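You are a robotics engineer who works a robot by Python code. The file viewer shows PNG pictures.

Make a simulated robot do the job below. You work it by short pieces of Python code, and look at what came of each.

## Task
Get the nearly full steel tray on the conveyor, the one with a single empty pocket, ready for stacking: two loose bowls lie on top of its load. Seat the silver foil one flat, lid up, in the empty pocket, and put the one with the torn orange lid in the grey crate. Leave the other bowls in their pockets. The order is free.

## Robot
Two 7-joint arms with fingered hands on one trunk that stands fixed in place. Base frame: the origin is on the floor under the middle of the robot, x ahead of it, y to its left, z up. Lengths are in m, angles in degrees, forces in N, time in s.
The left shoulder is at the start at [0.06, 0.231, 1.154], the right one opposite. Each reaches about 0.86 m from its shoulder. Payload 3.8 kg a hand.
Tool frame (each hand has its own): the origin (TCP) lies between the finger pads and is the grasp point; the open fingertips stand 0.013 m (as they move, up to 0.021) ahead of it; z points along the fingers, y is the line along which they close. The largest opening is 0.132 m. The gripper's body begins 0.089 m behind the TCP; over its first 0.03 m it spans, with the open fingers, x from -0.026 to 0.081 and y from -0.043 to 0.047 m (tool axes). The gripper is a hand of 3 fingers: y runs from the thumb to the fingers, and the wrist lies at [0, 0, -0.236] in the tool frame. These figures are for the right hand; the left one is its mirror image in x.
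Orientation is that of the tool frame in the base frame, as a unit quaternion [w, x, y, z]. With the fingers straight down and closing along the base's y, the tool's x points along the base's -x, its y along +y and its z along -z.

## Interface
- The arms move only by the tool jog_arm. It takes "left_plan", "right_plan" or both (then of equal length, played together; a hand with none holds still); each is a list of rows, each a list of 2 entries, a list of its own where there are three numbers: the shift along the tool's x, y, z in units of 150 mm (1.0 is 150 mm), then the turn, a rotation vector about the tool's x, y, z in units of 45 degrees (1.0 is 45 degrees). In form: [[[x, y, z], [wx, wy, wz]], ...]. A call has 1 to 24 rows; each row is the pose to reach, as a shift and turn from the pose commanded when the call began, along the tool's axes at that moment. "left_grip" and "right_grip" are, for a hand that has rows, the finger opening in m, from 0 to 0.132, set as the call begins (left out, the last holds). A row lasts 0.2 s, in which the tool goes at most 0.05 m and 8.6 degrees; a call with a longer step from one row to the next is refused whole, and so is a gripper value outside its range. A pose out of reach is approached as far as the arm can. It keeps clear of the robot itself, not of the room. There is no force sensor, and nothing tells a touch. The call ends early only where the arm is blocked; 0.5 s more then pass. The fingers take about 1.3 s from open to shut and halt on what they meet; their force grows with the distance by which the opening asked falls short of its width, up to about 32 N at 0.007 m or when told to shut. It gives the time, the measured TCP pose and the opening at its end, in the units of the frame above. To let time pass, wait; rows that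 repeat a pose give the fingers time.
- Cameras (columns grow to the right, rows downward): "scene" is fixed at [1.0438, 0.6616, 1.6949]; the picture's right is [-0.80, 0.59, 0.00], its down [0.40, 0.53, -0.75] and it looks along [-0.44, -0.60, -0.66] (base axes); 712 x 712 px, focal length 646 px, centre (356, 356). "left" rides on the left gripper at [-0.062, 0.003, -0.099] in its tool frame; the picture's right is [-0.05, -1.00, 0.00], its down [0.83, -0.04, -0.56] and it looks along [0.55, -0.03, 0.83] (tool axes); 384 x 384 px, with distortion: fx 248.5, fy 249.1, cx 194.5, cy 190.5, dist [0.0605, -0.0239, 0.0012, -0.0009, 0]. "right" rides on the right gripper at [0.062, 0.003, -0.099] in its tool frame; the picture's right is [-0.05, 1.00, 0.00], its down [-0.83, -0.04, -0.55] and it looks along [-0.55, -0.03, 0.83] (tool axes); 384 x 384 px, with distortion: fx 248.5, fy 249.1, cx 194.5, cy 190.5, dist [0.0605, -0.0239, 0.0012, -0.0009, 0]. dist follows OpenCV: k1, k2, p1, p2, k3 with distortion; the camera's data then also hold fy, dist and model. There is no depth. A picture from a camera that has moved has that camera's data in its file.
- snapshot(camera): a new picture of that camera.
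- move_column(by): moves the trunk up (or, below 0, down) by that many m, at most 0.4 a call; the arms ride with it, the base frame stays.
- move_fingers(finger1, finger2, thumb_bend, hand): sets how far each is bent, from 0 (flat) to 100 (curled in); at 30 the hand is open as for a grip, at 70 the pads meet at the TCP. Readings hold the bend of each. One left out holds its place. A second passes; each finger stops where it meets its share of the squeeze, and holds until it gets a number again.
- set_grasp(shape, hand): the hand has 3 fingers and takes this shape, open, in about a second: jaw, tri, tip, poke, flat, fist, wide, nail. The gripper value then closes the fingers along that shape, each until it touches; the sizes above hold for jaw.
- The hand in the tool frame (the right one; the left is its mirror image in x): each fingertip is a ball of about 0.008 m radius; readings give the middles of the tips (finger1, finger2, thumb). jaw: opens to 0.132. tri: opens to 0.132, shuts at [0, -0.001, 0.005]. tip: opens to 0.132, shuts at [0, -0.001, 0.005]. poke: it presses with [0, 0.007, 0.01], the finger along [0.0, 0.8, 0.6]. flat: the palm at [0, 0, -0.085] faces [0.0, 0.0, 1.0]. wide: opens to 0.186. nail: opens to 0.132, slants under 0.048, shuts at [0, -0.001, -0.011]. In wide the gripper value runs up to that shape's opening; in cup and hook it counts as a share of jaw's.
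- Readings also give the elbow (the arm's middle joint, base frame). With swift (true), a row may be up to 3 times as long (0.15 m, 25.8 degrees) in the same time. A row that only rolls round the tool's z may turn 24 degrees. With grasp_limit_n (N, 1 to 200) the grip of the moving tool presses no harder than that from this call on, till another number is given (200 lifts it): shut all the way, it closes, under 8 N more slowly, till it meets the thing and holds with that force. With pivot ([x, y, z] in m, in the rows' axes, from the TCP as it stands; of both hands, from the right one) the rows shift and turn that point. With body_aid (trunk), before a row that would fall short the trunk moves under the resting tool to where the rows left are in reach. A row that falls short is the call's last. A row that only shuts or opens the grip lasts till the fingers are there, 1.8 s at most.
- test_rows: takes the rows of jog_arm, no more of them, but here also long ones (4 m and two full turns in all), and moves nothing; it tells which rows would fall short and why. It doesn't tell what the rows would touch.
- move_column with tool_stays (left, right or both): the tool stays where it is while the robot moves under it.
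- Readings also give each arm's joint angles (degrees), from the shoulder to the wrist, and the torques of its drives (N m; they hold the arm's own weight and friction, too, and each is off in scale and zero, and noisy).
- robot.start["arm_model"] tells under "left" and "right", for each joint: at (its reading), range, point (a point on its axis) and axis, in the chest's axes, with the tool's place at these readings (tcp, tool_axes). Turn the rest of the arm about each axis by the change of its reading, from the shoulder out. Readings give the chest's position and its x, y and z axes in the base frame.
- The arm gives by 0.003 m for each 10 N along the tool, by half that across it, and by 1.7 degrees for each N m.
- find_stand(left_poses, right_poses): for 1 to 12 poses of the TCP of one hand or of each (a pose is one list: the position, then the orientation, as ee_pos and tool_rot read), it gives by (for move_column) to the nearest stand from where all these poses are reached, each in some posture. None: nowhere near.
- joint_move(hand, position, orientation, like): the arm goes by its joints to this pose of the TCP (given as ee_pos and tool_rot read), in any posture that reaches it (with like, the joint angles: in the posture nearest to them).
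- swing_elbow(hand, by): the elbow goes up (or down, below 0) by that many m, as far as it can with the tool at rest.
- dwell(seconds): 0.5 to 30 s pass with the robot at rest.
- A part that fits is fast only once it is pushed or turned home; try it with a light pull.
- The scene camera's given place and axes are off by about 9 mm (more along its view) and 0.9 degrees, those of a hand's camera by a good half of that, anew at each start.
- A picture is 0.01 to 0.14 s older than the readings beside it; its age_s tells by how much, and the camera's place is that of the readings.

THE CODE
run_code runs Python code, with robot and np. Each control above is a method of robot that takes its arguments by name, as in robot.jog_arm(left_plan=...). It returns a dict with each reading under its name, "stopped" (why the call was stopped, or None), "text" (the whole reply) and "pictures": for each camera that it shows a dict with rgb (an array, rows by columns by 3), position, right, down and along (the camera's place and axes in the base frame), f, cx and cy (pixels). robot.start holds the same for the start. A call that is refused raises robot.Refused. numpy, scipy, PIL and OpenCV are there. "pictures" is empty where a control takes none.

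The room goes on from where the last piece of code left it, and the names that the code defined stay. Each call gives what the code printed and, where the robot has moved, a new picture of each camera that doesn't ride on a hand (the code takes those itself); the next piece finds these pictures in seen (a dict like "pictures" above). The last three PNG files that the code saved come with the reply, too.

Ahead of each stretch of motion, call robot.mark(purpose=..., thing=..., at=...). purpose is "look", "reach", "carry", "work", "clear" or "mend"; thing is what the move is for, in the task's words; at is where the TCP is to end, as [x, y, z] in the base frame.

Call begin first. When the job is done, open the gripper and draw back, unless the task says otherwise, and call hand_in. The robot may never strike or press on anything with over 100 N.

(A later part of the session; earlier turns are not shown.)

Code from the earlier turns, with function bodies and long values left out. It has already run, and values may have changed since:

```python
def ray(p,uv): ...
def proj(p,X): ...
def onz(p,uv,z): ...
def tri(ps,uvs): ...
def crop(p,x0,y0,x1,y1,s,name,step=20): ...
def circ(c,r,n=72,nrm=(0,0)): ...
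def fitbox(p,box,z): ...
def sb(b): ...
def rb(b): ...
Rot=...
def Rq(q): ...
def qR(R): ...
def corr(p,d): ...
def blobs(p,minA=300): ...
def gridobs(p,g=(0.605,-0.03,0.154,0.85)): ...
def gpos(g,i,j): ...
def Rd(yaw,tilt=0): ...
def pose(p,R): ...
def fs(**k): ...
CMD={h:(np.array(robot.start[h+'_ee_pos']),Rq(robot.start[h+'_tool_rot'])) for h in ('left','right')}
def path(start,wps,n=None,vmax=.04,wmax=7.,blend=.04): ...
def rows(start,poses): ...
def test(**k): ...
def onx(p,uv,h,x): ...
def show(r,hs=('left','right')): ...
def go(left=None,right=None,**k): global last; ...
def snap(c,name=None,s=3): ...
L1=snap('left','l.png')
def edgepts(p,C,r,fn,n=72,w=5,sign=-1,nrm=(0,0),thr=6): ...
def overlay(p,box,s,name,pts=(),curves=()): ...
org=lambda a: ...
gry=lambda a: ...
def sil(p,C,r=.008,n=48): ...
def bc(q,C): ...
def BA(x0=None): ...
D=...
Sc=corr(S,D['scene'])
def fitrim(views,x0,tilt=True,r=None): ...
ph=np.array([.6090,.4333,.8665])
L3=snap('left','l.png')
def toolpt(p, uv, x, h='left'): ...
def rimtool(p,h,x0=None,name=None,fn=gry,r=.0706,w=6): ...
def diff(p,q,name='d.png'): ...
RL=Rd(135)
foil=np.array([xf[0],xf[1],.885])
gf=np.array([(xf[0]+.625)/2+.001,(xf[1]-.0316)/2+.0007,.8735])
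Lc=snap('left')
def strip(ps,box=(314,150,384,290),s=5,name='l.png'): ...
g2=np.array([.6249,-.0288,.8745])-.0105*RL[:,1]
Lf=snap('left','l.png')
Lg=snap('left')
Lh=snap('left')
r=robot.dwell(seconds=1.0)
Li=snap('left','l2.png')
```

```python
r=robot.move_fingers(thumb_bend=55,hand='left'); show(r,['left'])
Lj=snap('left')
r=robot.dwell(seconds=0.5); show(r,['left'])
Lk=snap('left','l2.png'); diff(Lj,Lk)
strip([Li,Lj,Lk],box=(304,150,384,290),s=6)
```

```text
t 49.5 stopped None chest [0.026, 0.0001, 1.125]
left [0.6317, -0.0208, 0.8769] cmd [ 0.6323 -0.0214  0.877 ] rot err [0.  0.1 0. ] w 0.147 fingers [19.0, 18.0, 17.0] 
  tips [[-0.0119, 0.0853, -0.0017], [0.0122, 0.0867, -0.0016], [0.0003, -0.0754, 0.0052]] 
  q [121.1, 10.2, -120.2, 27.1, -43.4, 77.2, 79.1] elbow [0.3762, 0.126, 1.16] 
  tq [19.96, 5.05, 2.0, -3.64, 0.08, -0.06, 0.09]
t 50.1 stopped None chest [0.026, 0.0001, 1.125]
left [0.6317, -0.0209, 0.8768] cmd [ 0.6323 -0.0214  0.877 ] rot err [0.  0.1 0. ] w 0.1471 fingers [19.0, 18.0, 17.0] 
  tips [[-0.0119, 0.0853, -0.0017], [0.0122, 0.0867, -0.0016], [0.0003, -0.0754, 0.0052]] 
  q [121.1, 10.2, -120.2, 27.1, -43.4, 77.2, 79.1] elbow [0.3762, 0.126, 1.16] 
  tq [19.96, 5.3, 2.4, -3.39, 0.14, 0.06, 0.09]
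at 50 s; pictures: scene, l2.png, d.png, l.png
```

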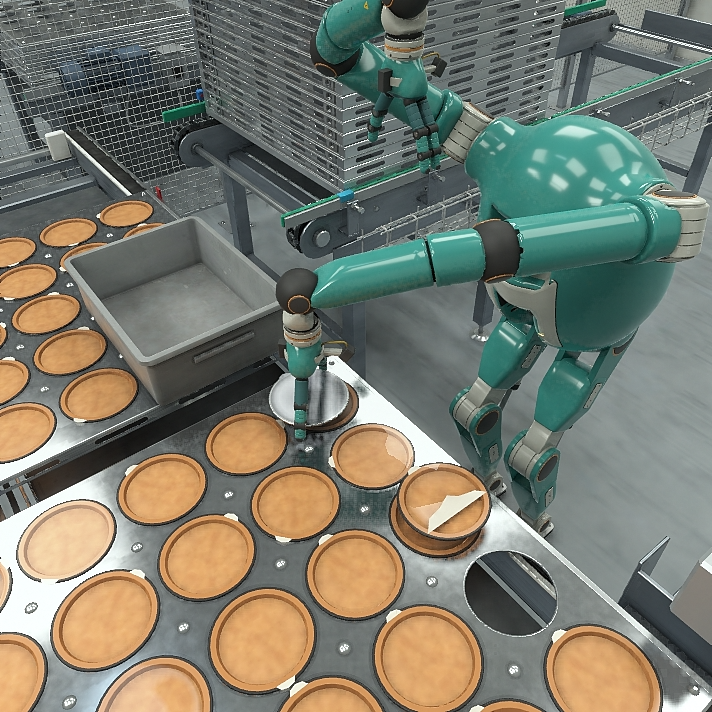

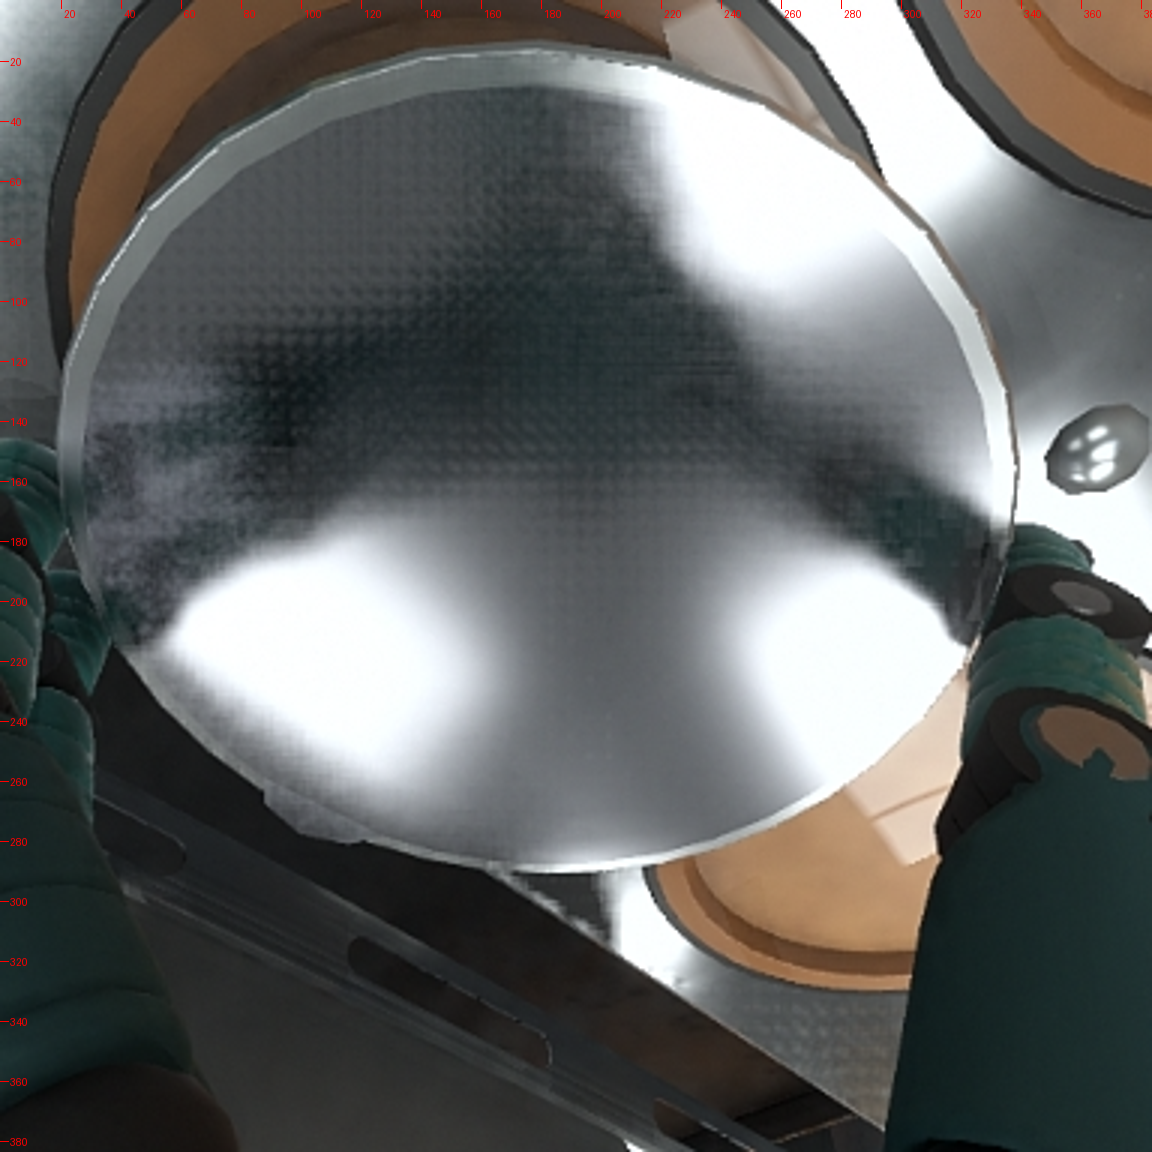

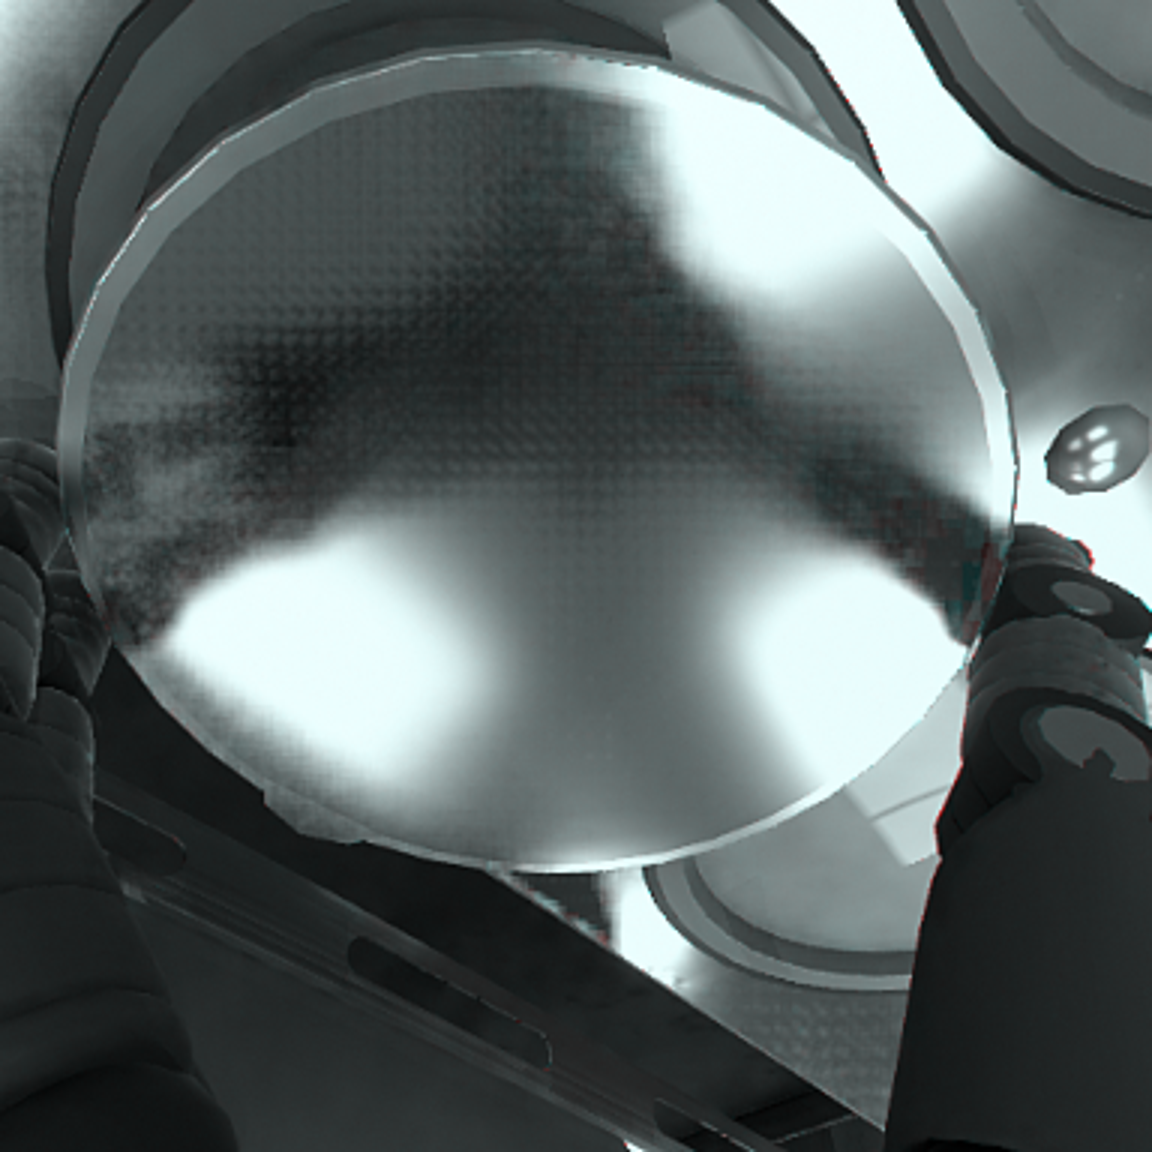

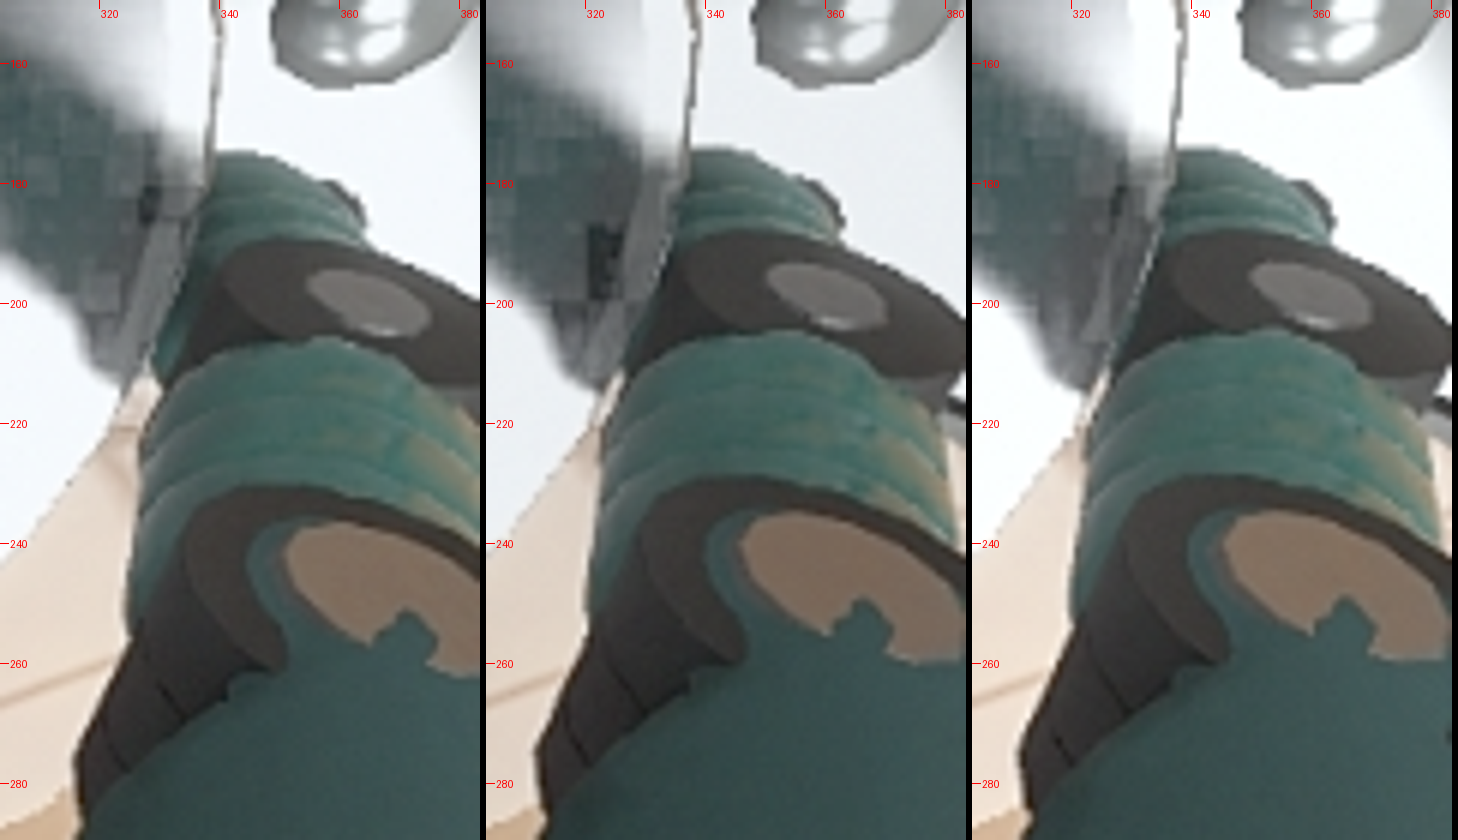

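```python
def totool(X,r): return (np.array(X)-r['left_ee_pos'])@Rq(r['left_tool_rot'])
fk=np.array([(540,50),(425,56),(310,87),(215,145),(145,212),(95,290),(62,380),(58,450),(72,545),(160,700),(230,770),(400,851),(490,870),(600,872),(700,855),(790,818),(900,742),(1008,560),(1018,470),(1010,385),(980,300),(928,232),(857,160),(765,103),(655,65)])/3-.5
xk=fitrim([(corr(Lk,D['left']),fk)],foil,True,.070); print('rim in tool',totool(xk[:3],r))
for nm,p,t,tm in [('Lc',Lc,(380,203.5),None),('Lf',Lf,(368,200.7),(372,249)),('Lk',Lk,(360.3,198.7),(364,246.5))]:
    print(nm,toolpt(p,t,-.010),None if tm is None else toolpt(p,tm,-.012))
print('tab',tri([corr(L1,D['left']),corr(L3,D['left']),Sc],[(293,18),(317,39),(283.5,423)]),tri([corr(L1,D['left']),corr(L3,D['left'])],[(305,39),(330,63)]))
print('thumb',Rq(r['left_tool_rot'])@r['left_fingertips'][2]+r['left_ee_pos'])
Sk=snap('scene'); crop(Sk,260,380,360,460,12,'s.png',10)
Rk=snap('right'); crop(Rk,190,140,320,250,10,'r.png',10)
```

```text
[ 0.6249 -0.0232  0.8851  0.07    0.0104  0.0026] rms 0.45
rim in tool [-0.00315207  0.00638614 -0.0083212 ]
Lc [-0.01   -0.0754 -0.0201] None
Lf [-0.01   -0.0715 -0.0185] [-0.012  -0.0546 -0.0477]
Lk [-0.01   -0.069  -0.0172] [-0.012  -0.0527 -0.0468]
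tab (array([ 0.68676384, -0.01295831,  0.86272627]), [np.float64(0.0014442805759242124), np.float64(0.0012548272059276677), np.float64(0.0019041062401978653)]) (array([ 0.6853847 , -0.02814717,  0.86615711]), [np.float64(0.0007868321604254387), np.float64(0.0007868321604255347)])
thumb [0.68526369 0.03217338 0.87165829]
at 50 s; pictures: s.png, r.png
```

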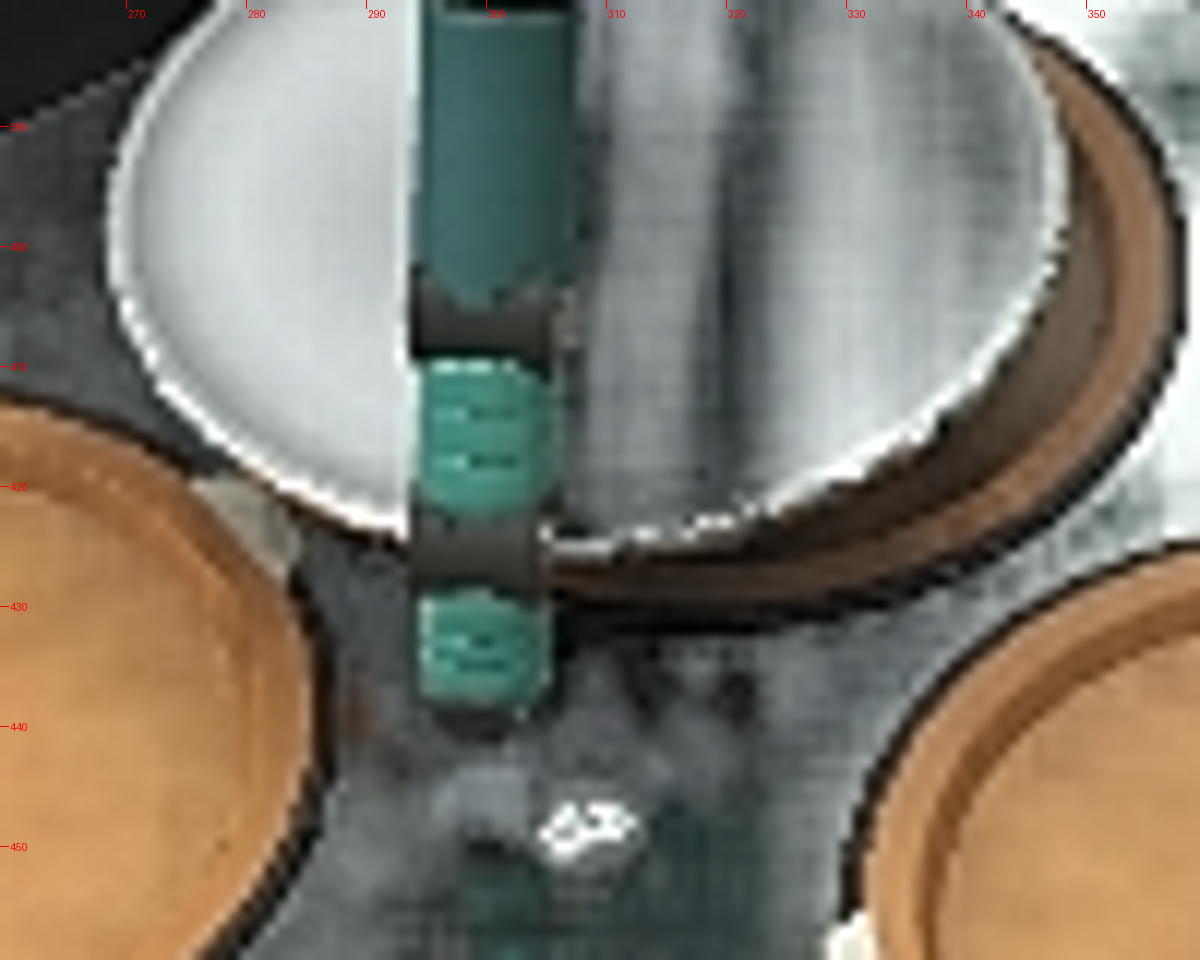

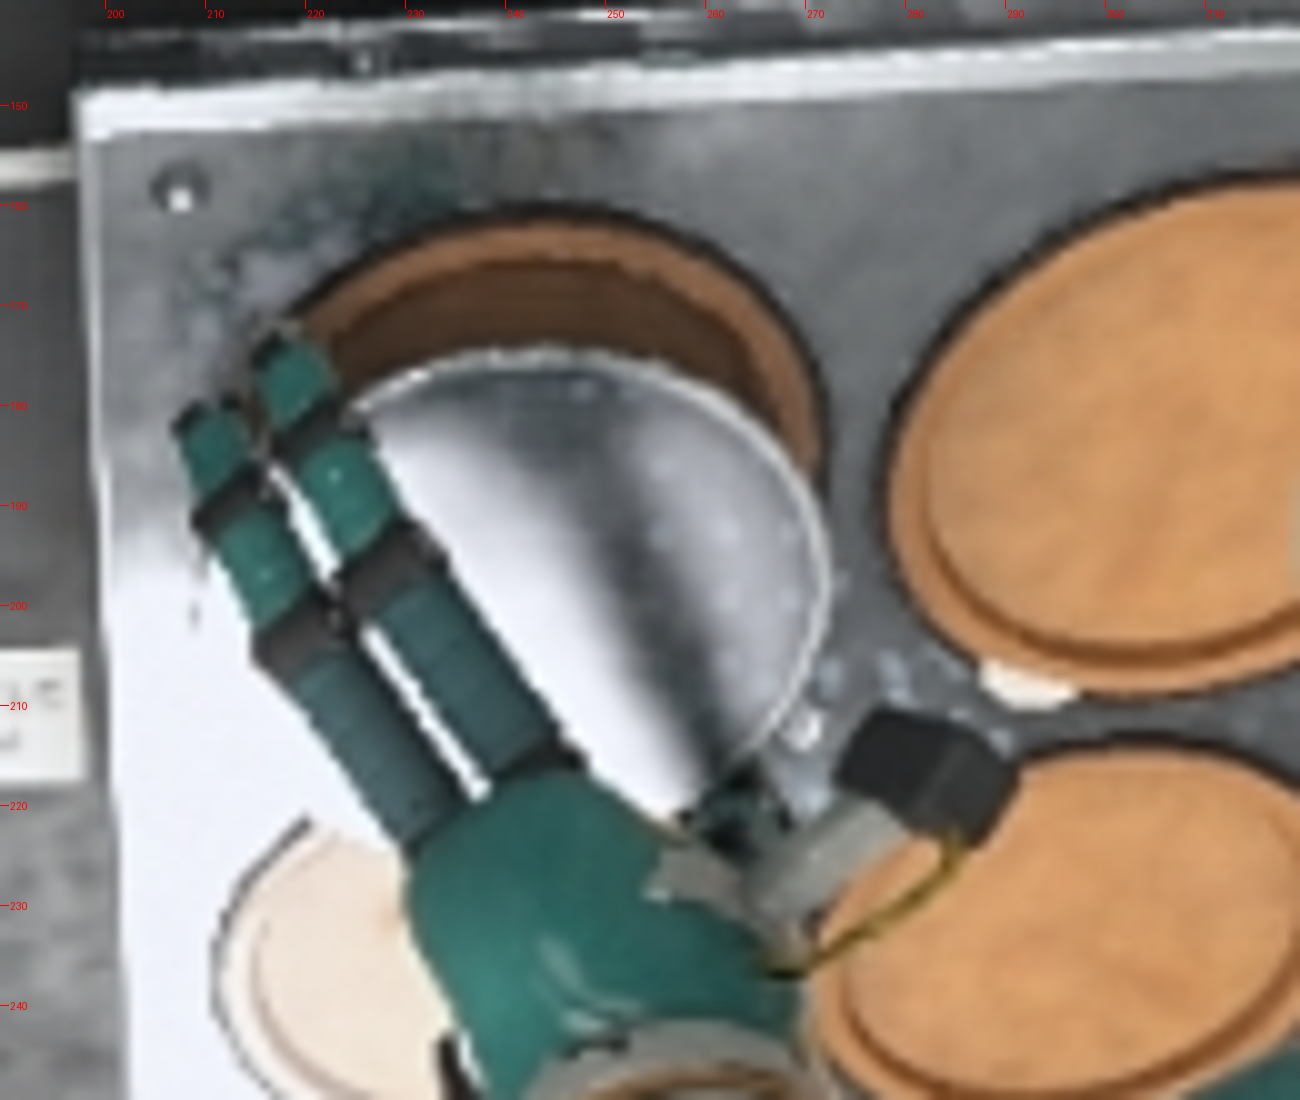

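```python
go(left=[(g2+[0,0,z],RL) for z in (.005,.008)])
Ll=snap('left')
r=robot.dwell(seconds=1.0); show(r,['left'])
Lm=snap('left'); diff(Lk,Ll,'d.png'); diff(Ll,Lm,'d2.png')
strip([Lk,Ll,Lm],box=(304,150,384,290),s=6)
```

```text
t 50.8 stopped None chest [0.0259, 0.0001, 1.125]
left [0.6313, -0.0207, 0.882] cmd [ 0.6323 -0.0214  0.8825] rot err [0.  0.1 0. ] w 0.1478 fingers [19.0, 18.0, 17.0] 
  tips [[-0.0119, 0.0853, -0.0017], [0.0122, 0.0867, -0.0016], [0.0002, -0.0766, 0.0042]] 
  q [121.5, 10.4, -120.1, 27.0, -43.4, 77.7, 78.9] elbow [0.375, 0.1281, 1.1567] 
  tq [20.35, 5.64, 2.19, -4.25, 0.05, 0.09, 0.04]
t 51.8 stopped None chest [0.026, 0.0001, 1.125]
left [0.6315, -0.0209, 0.8821] cmd [ 0.6323 -0.0214  0.8825] rot err [0.  0.1 0. ] w 0.1479 fingers [19.0, 18.0, 17.0] 
  tips [[-0.0119, 0.0853, -0.0017], [0.0122, 0.0867, -0.0016], [0.0002, -0.0766, 0.0042]] 
  q [121.5, 10.4, -120.1, 26.9, -43.4, 77.7, 78.9] elbow [0.375, 0.1281, 1.1567] 
  tq [19.9, 5.04, 2.1, -3.96, 0.05, 0.02, 0.05]
at 52 s; pictures: scene, d.png, d2.png, l.png
```

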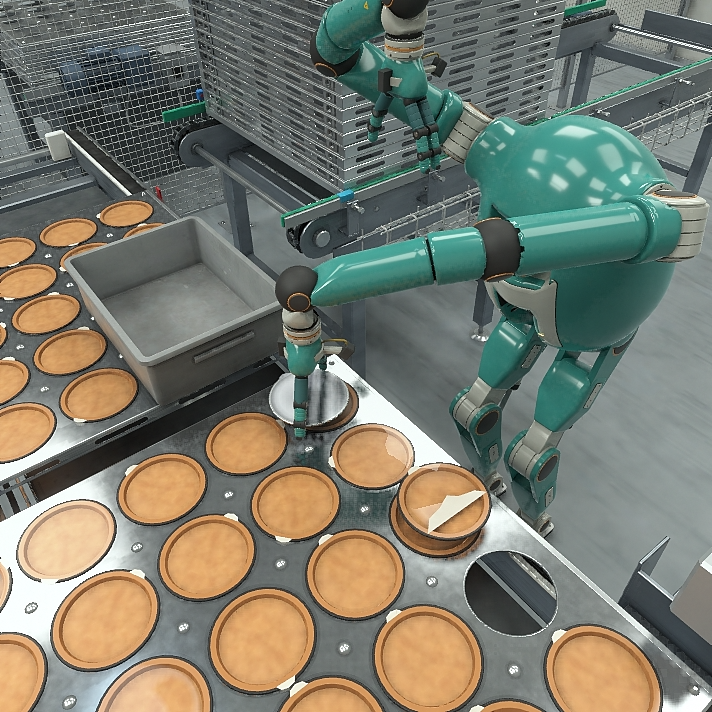

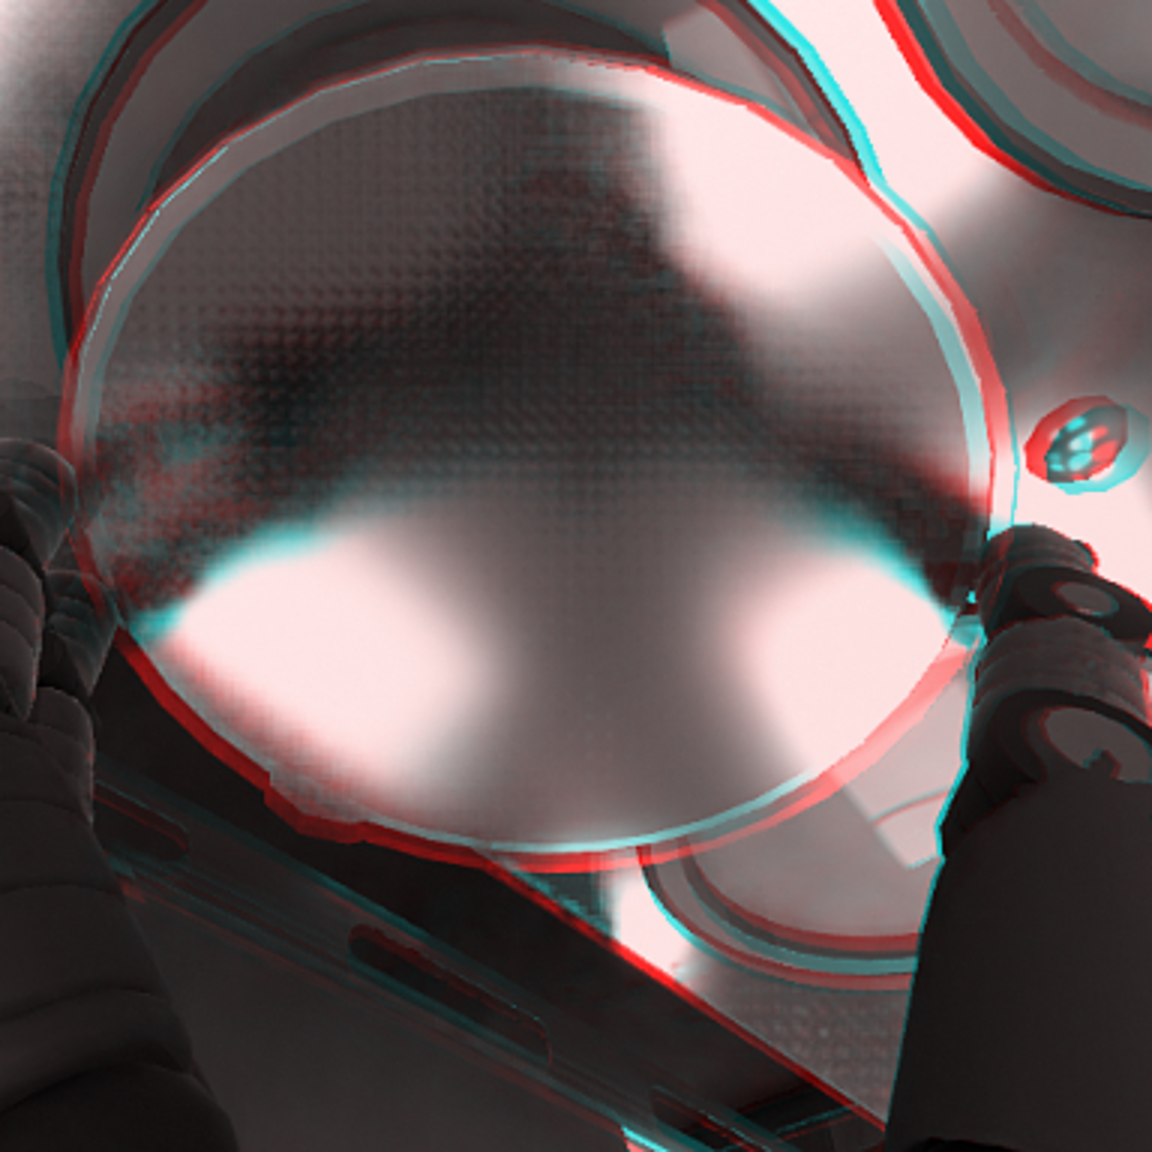

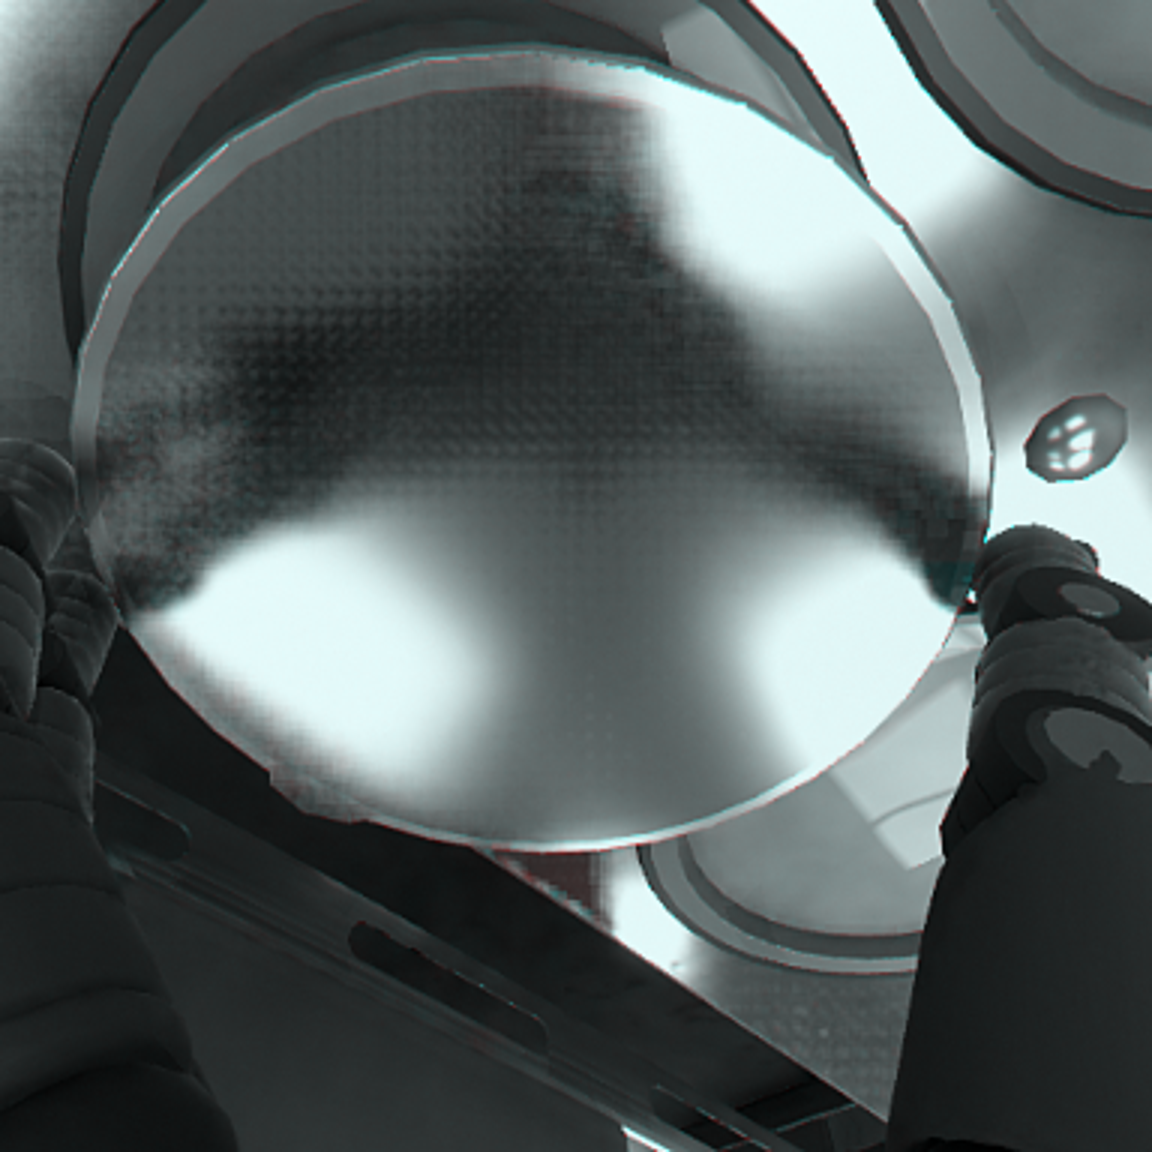

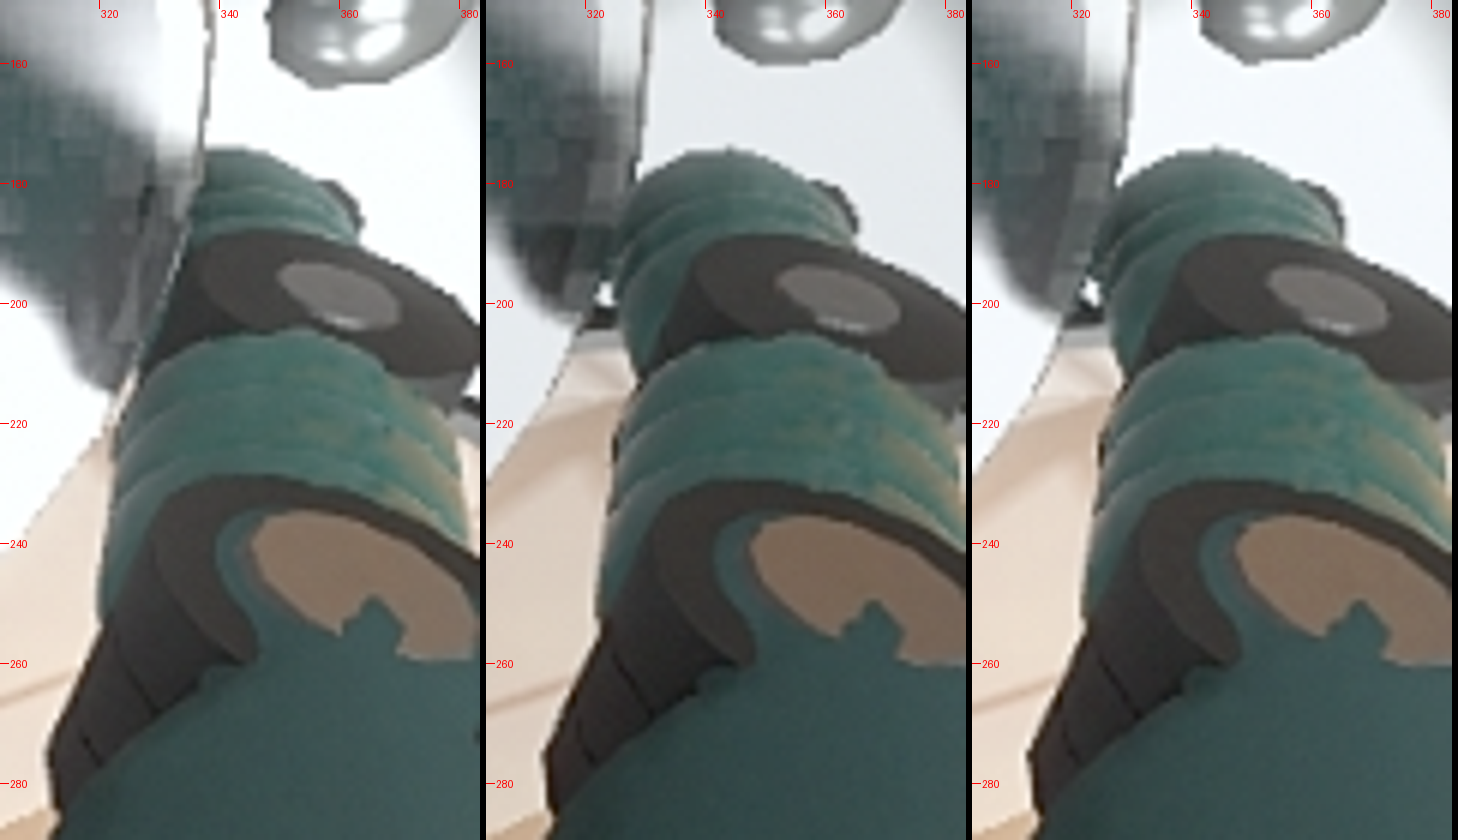

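```python
RX=lambda a:Rot.from_euler('x',a,degrees=True).as_matrix()
RT=RL@RX(-3.2)
g3=np.array([.6323,-.0214,.876])+.005*RL[:,1]+.001*RL[:,0]
robot.mark(purpose='mend',thing='silver foil bowl',at=g3.tolist())
pl=[(g2+[0,0,.008],RL),(g2+[0,0,.007]+.003*RL[:,1],RL@RX(-1.6)),(g3+[0,0,.002],RT),(g3,RT)]
try: go(left=pl,left_grip=.160)
except robot.Refused as e:
    print(e); robot.set_grasp(shape='wide',hand='left'); go(left=pl,left_grip=.160)
go(left=[CMD['left']],left_grip=0.0,grasp_limit_n=6)
Ln=snap('left')
r=robot.dwell(seconds=1.0); show(r,['left'])
Lo=snap('left','l2.png'); strip([Lc,Ln,Lo],box=(304,150,384,290),s=6)
```

```text
t 53.5 stopped None chest [0.0247, -0.0002, 1.1253]
left [0.6292, -0.0251, 0.8764] cmd [ 0.6295 -0.0256  0.876 ] rot err [ 0.1  0.  -0.1] w 0.1588 wide [17.0, 17.0, 9.0] 
  tips [[-0.0119, 0.088, -0.0039], [0.0126, 0.0885, -0.0023], [0.0004, -0.0899, -0.0052]] 
  q [118.8, 7.4, -121.2, 19.0, -39.1, 80.9, 74.9] elbow [0.3708, 0.1151, 1.1415] 
  tq [19.78, 6.28, 1.63, -3.95, -0.01, -0.01, 0.1]
t 54.8 stopped None chest [0.0245, -0.0002, 1.1253]
left [0.6284, -0.0259, 0.877] cmd [ 0.6295 -0.0256  0.876 ] rot err [-0.  -0.  -0.1] w 0.1391 wide [27.0, 27.0, 24.0] 
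  tips [[-0.0117, 0.0778, 0.0038], [0.0121, 0.0779, 0.0023], [-0.0002, -0.0789, 0.0016]] 
  q [118.9, 7.4, -121.2, 19.1, -39.1, 81.0, 75.0] elbow [0.3708, 0.1151, 1.1415] 
  tq [19.39, 6.02, 1.24, -3.91, -0.21, 0.04, 0.01]
t 55.8 stopped None chest [0.0245, -0.0002, 1.1253]
left [0.6286, -0.0256, 0.8772] cmd [ 0.6295 -0.0256  0.876 ] rot err [ 0.   0.1 -0.1] w 0.1378 wide [27.0, 27.0, 26.0] 
  tips [[-0.0119, 0.0773, 0.0028], [0.0121, 0.0779, 0.0023], [-0.0002, -0.0789, 0.0016]] 
  q [118.9, 7.4, -121.2, 19.1, -39.2, 81.0, 75.0] elbow [0.3708, 0.1151, 1.1415] 
  tq [18.71, 5.25, 1.24, -3.48, -0.32, -0.08, 0.11]
at 56 s; pictures: scene, l2.png, l.png
```

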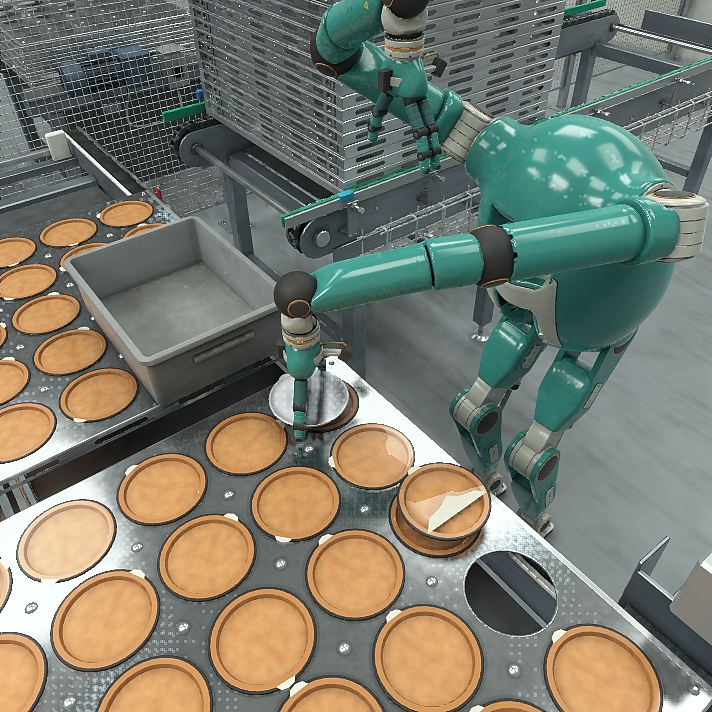

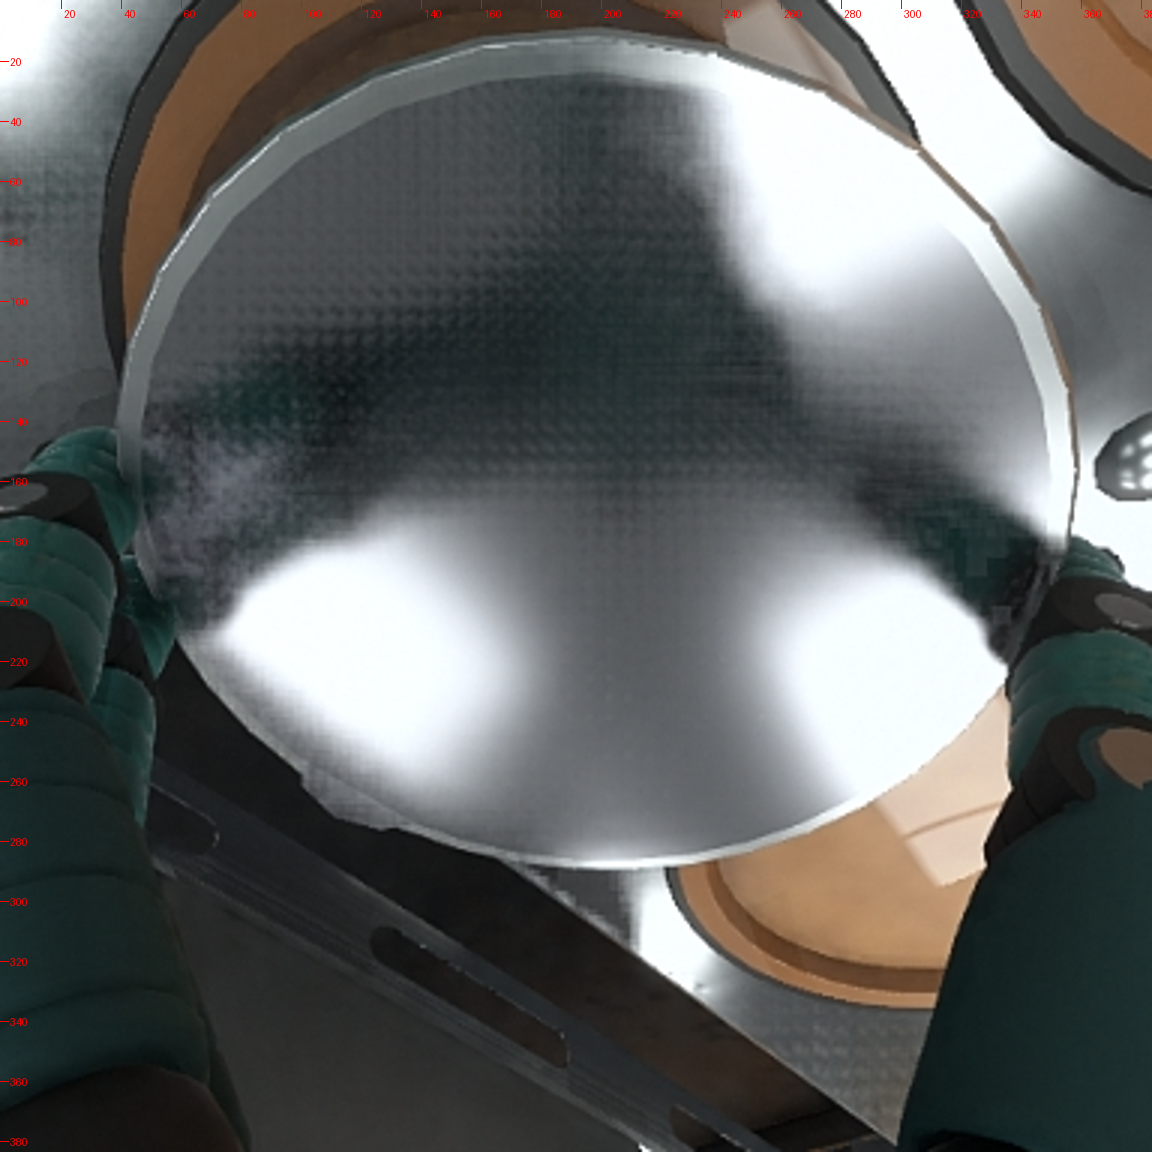

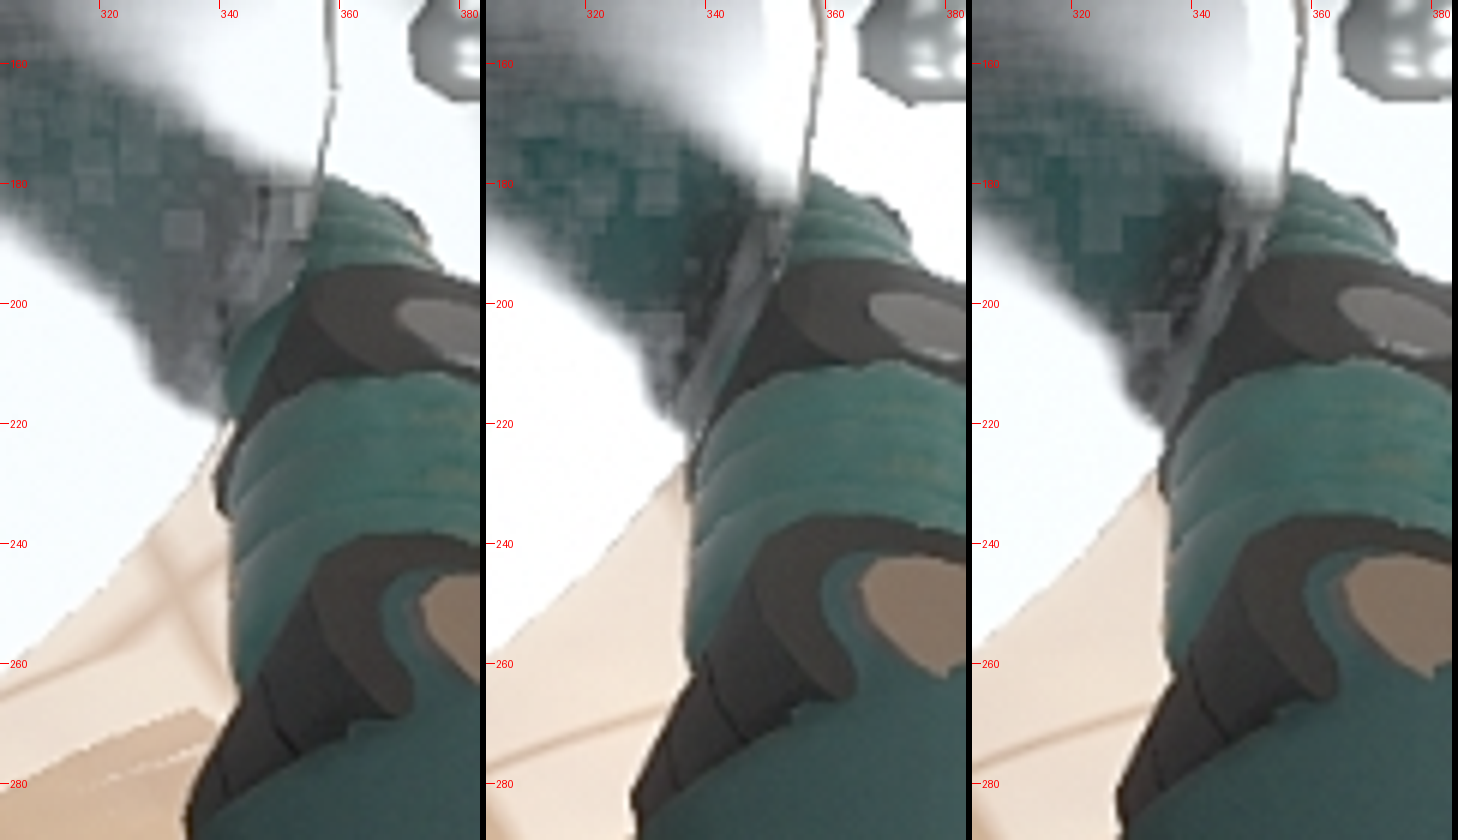

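```python
robot.mark(purpose='carry',thing='silver foil bowl',at=ph.tolist())
go(left=[(g3+[0,0,z],RT) for z in (.003,.007,.010)])
Lp=snap('left')
r=robot.dwell(seconds=0.8); show(r,['left'])
Lq=snap('left'); diff(Lo,Lp,'d.png'); diff(Lp,Lq,'d2.png')
strip([Lo,Lp,Lq],box=(304,150,384,290),s=6)
```

```text
t 56.7 stopped None chest [0.025, -0.0001, 1.1253]
left [0.6285, -0.0246, 0.8856] cmd [ 0.6295 -0.0256  0.886 ] rot err [ 0.   0.1 -0.1] w 0.1379 wide [28.0, 27.0, 27.0] 
  tips [[-0.0128, 0.0774, 0.0034], [0.012, 0.077, 0.0032], [-0.0002, -0.0789, 0.0016]] 
  q [119.9, 8.1, -120.9, 20.1, -39.1, 81.4, 75.3] elbow [0.3731, 0.1212, 1.1474] 
  tq [21.26, 5.69, 2.21, -4.84, 0.08, 0.05, 0.03]
t 57.5 stopped None chest [0.0249, -0.0001, 1.1253]
left [0.6287, -0.0246, 0.886] cmd [ 0.6295 -0.0256  0.886 ] rot err [ 0.   0.1 -0.1] w 0.1349 wide [28.0, 27.0, 31.0] 
  tips [[-0.0128, 0.0774, 0.0034], [0.012, 0.077, 0.0032], [0.0002, -0.0782, 0.002]] 
  q [119.8, 8.0, -120.9, 19.8, -39.1, 81.5, 75.2] elbow [0.3705, 0.1184, 1.1497] 
  tq [21.03, 5.72, 2.01, -4.75, 0.09, -0.07, 0.03]
at 58 s; pictures: scene, d.png, d2.png, l.png
```

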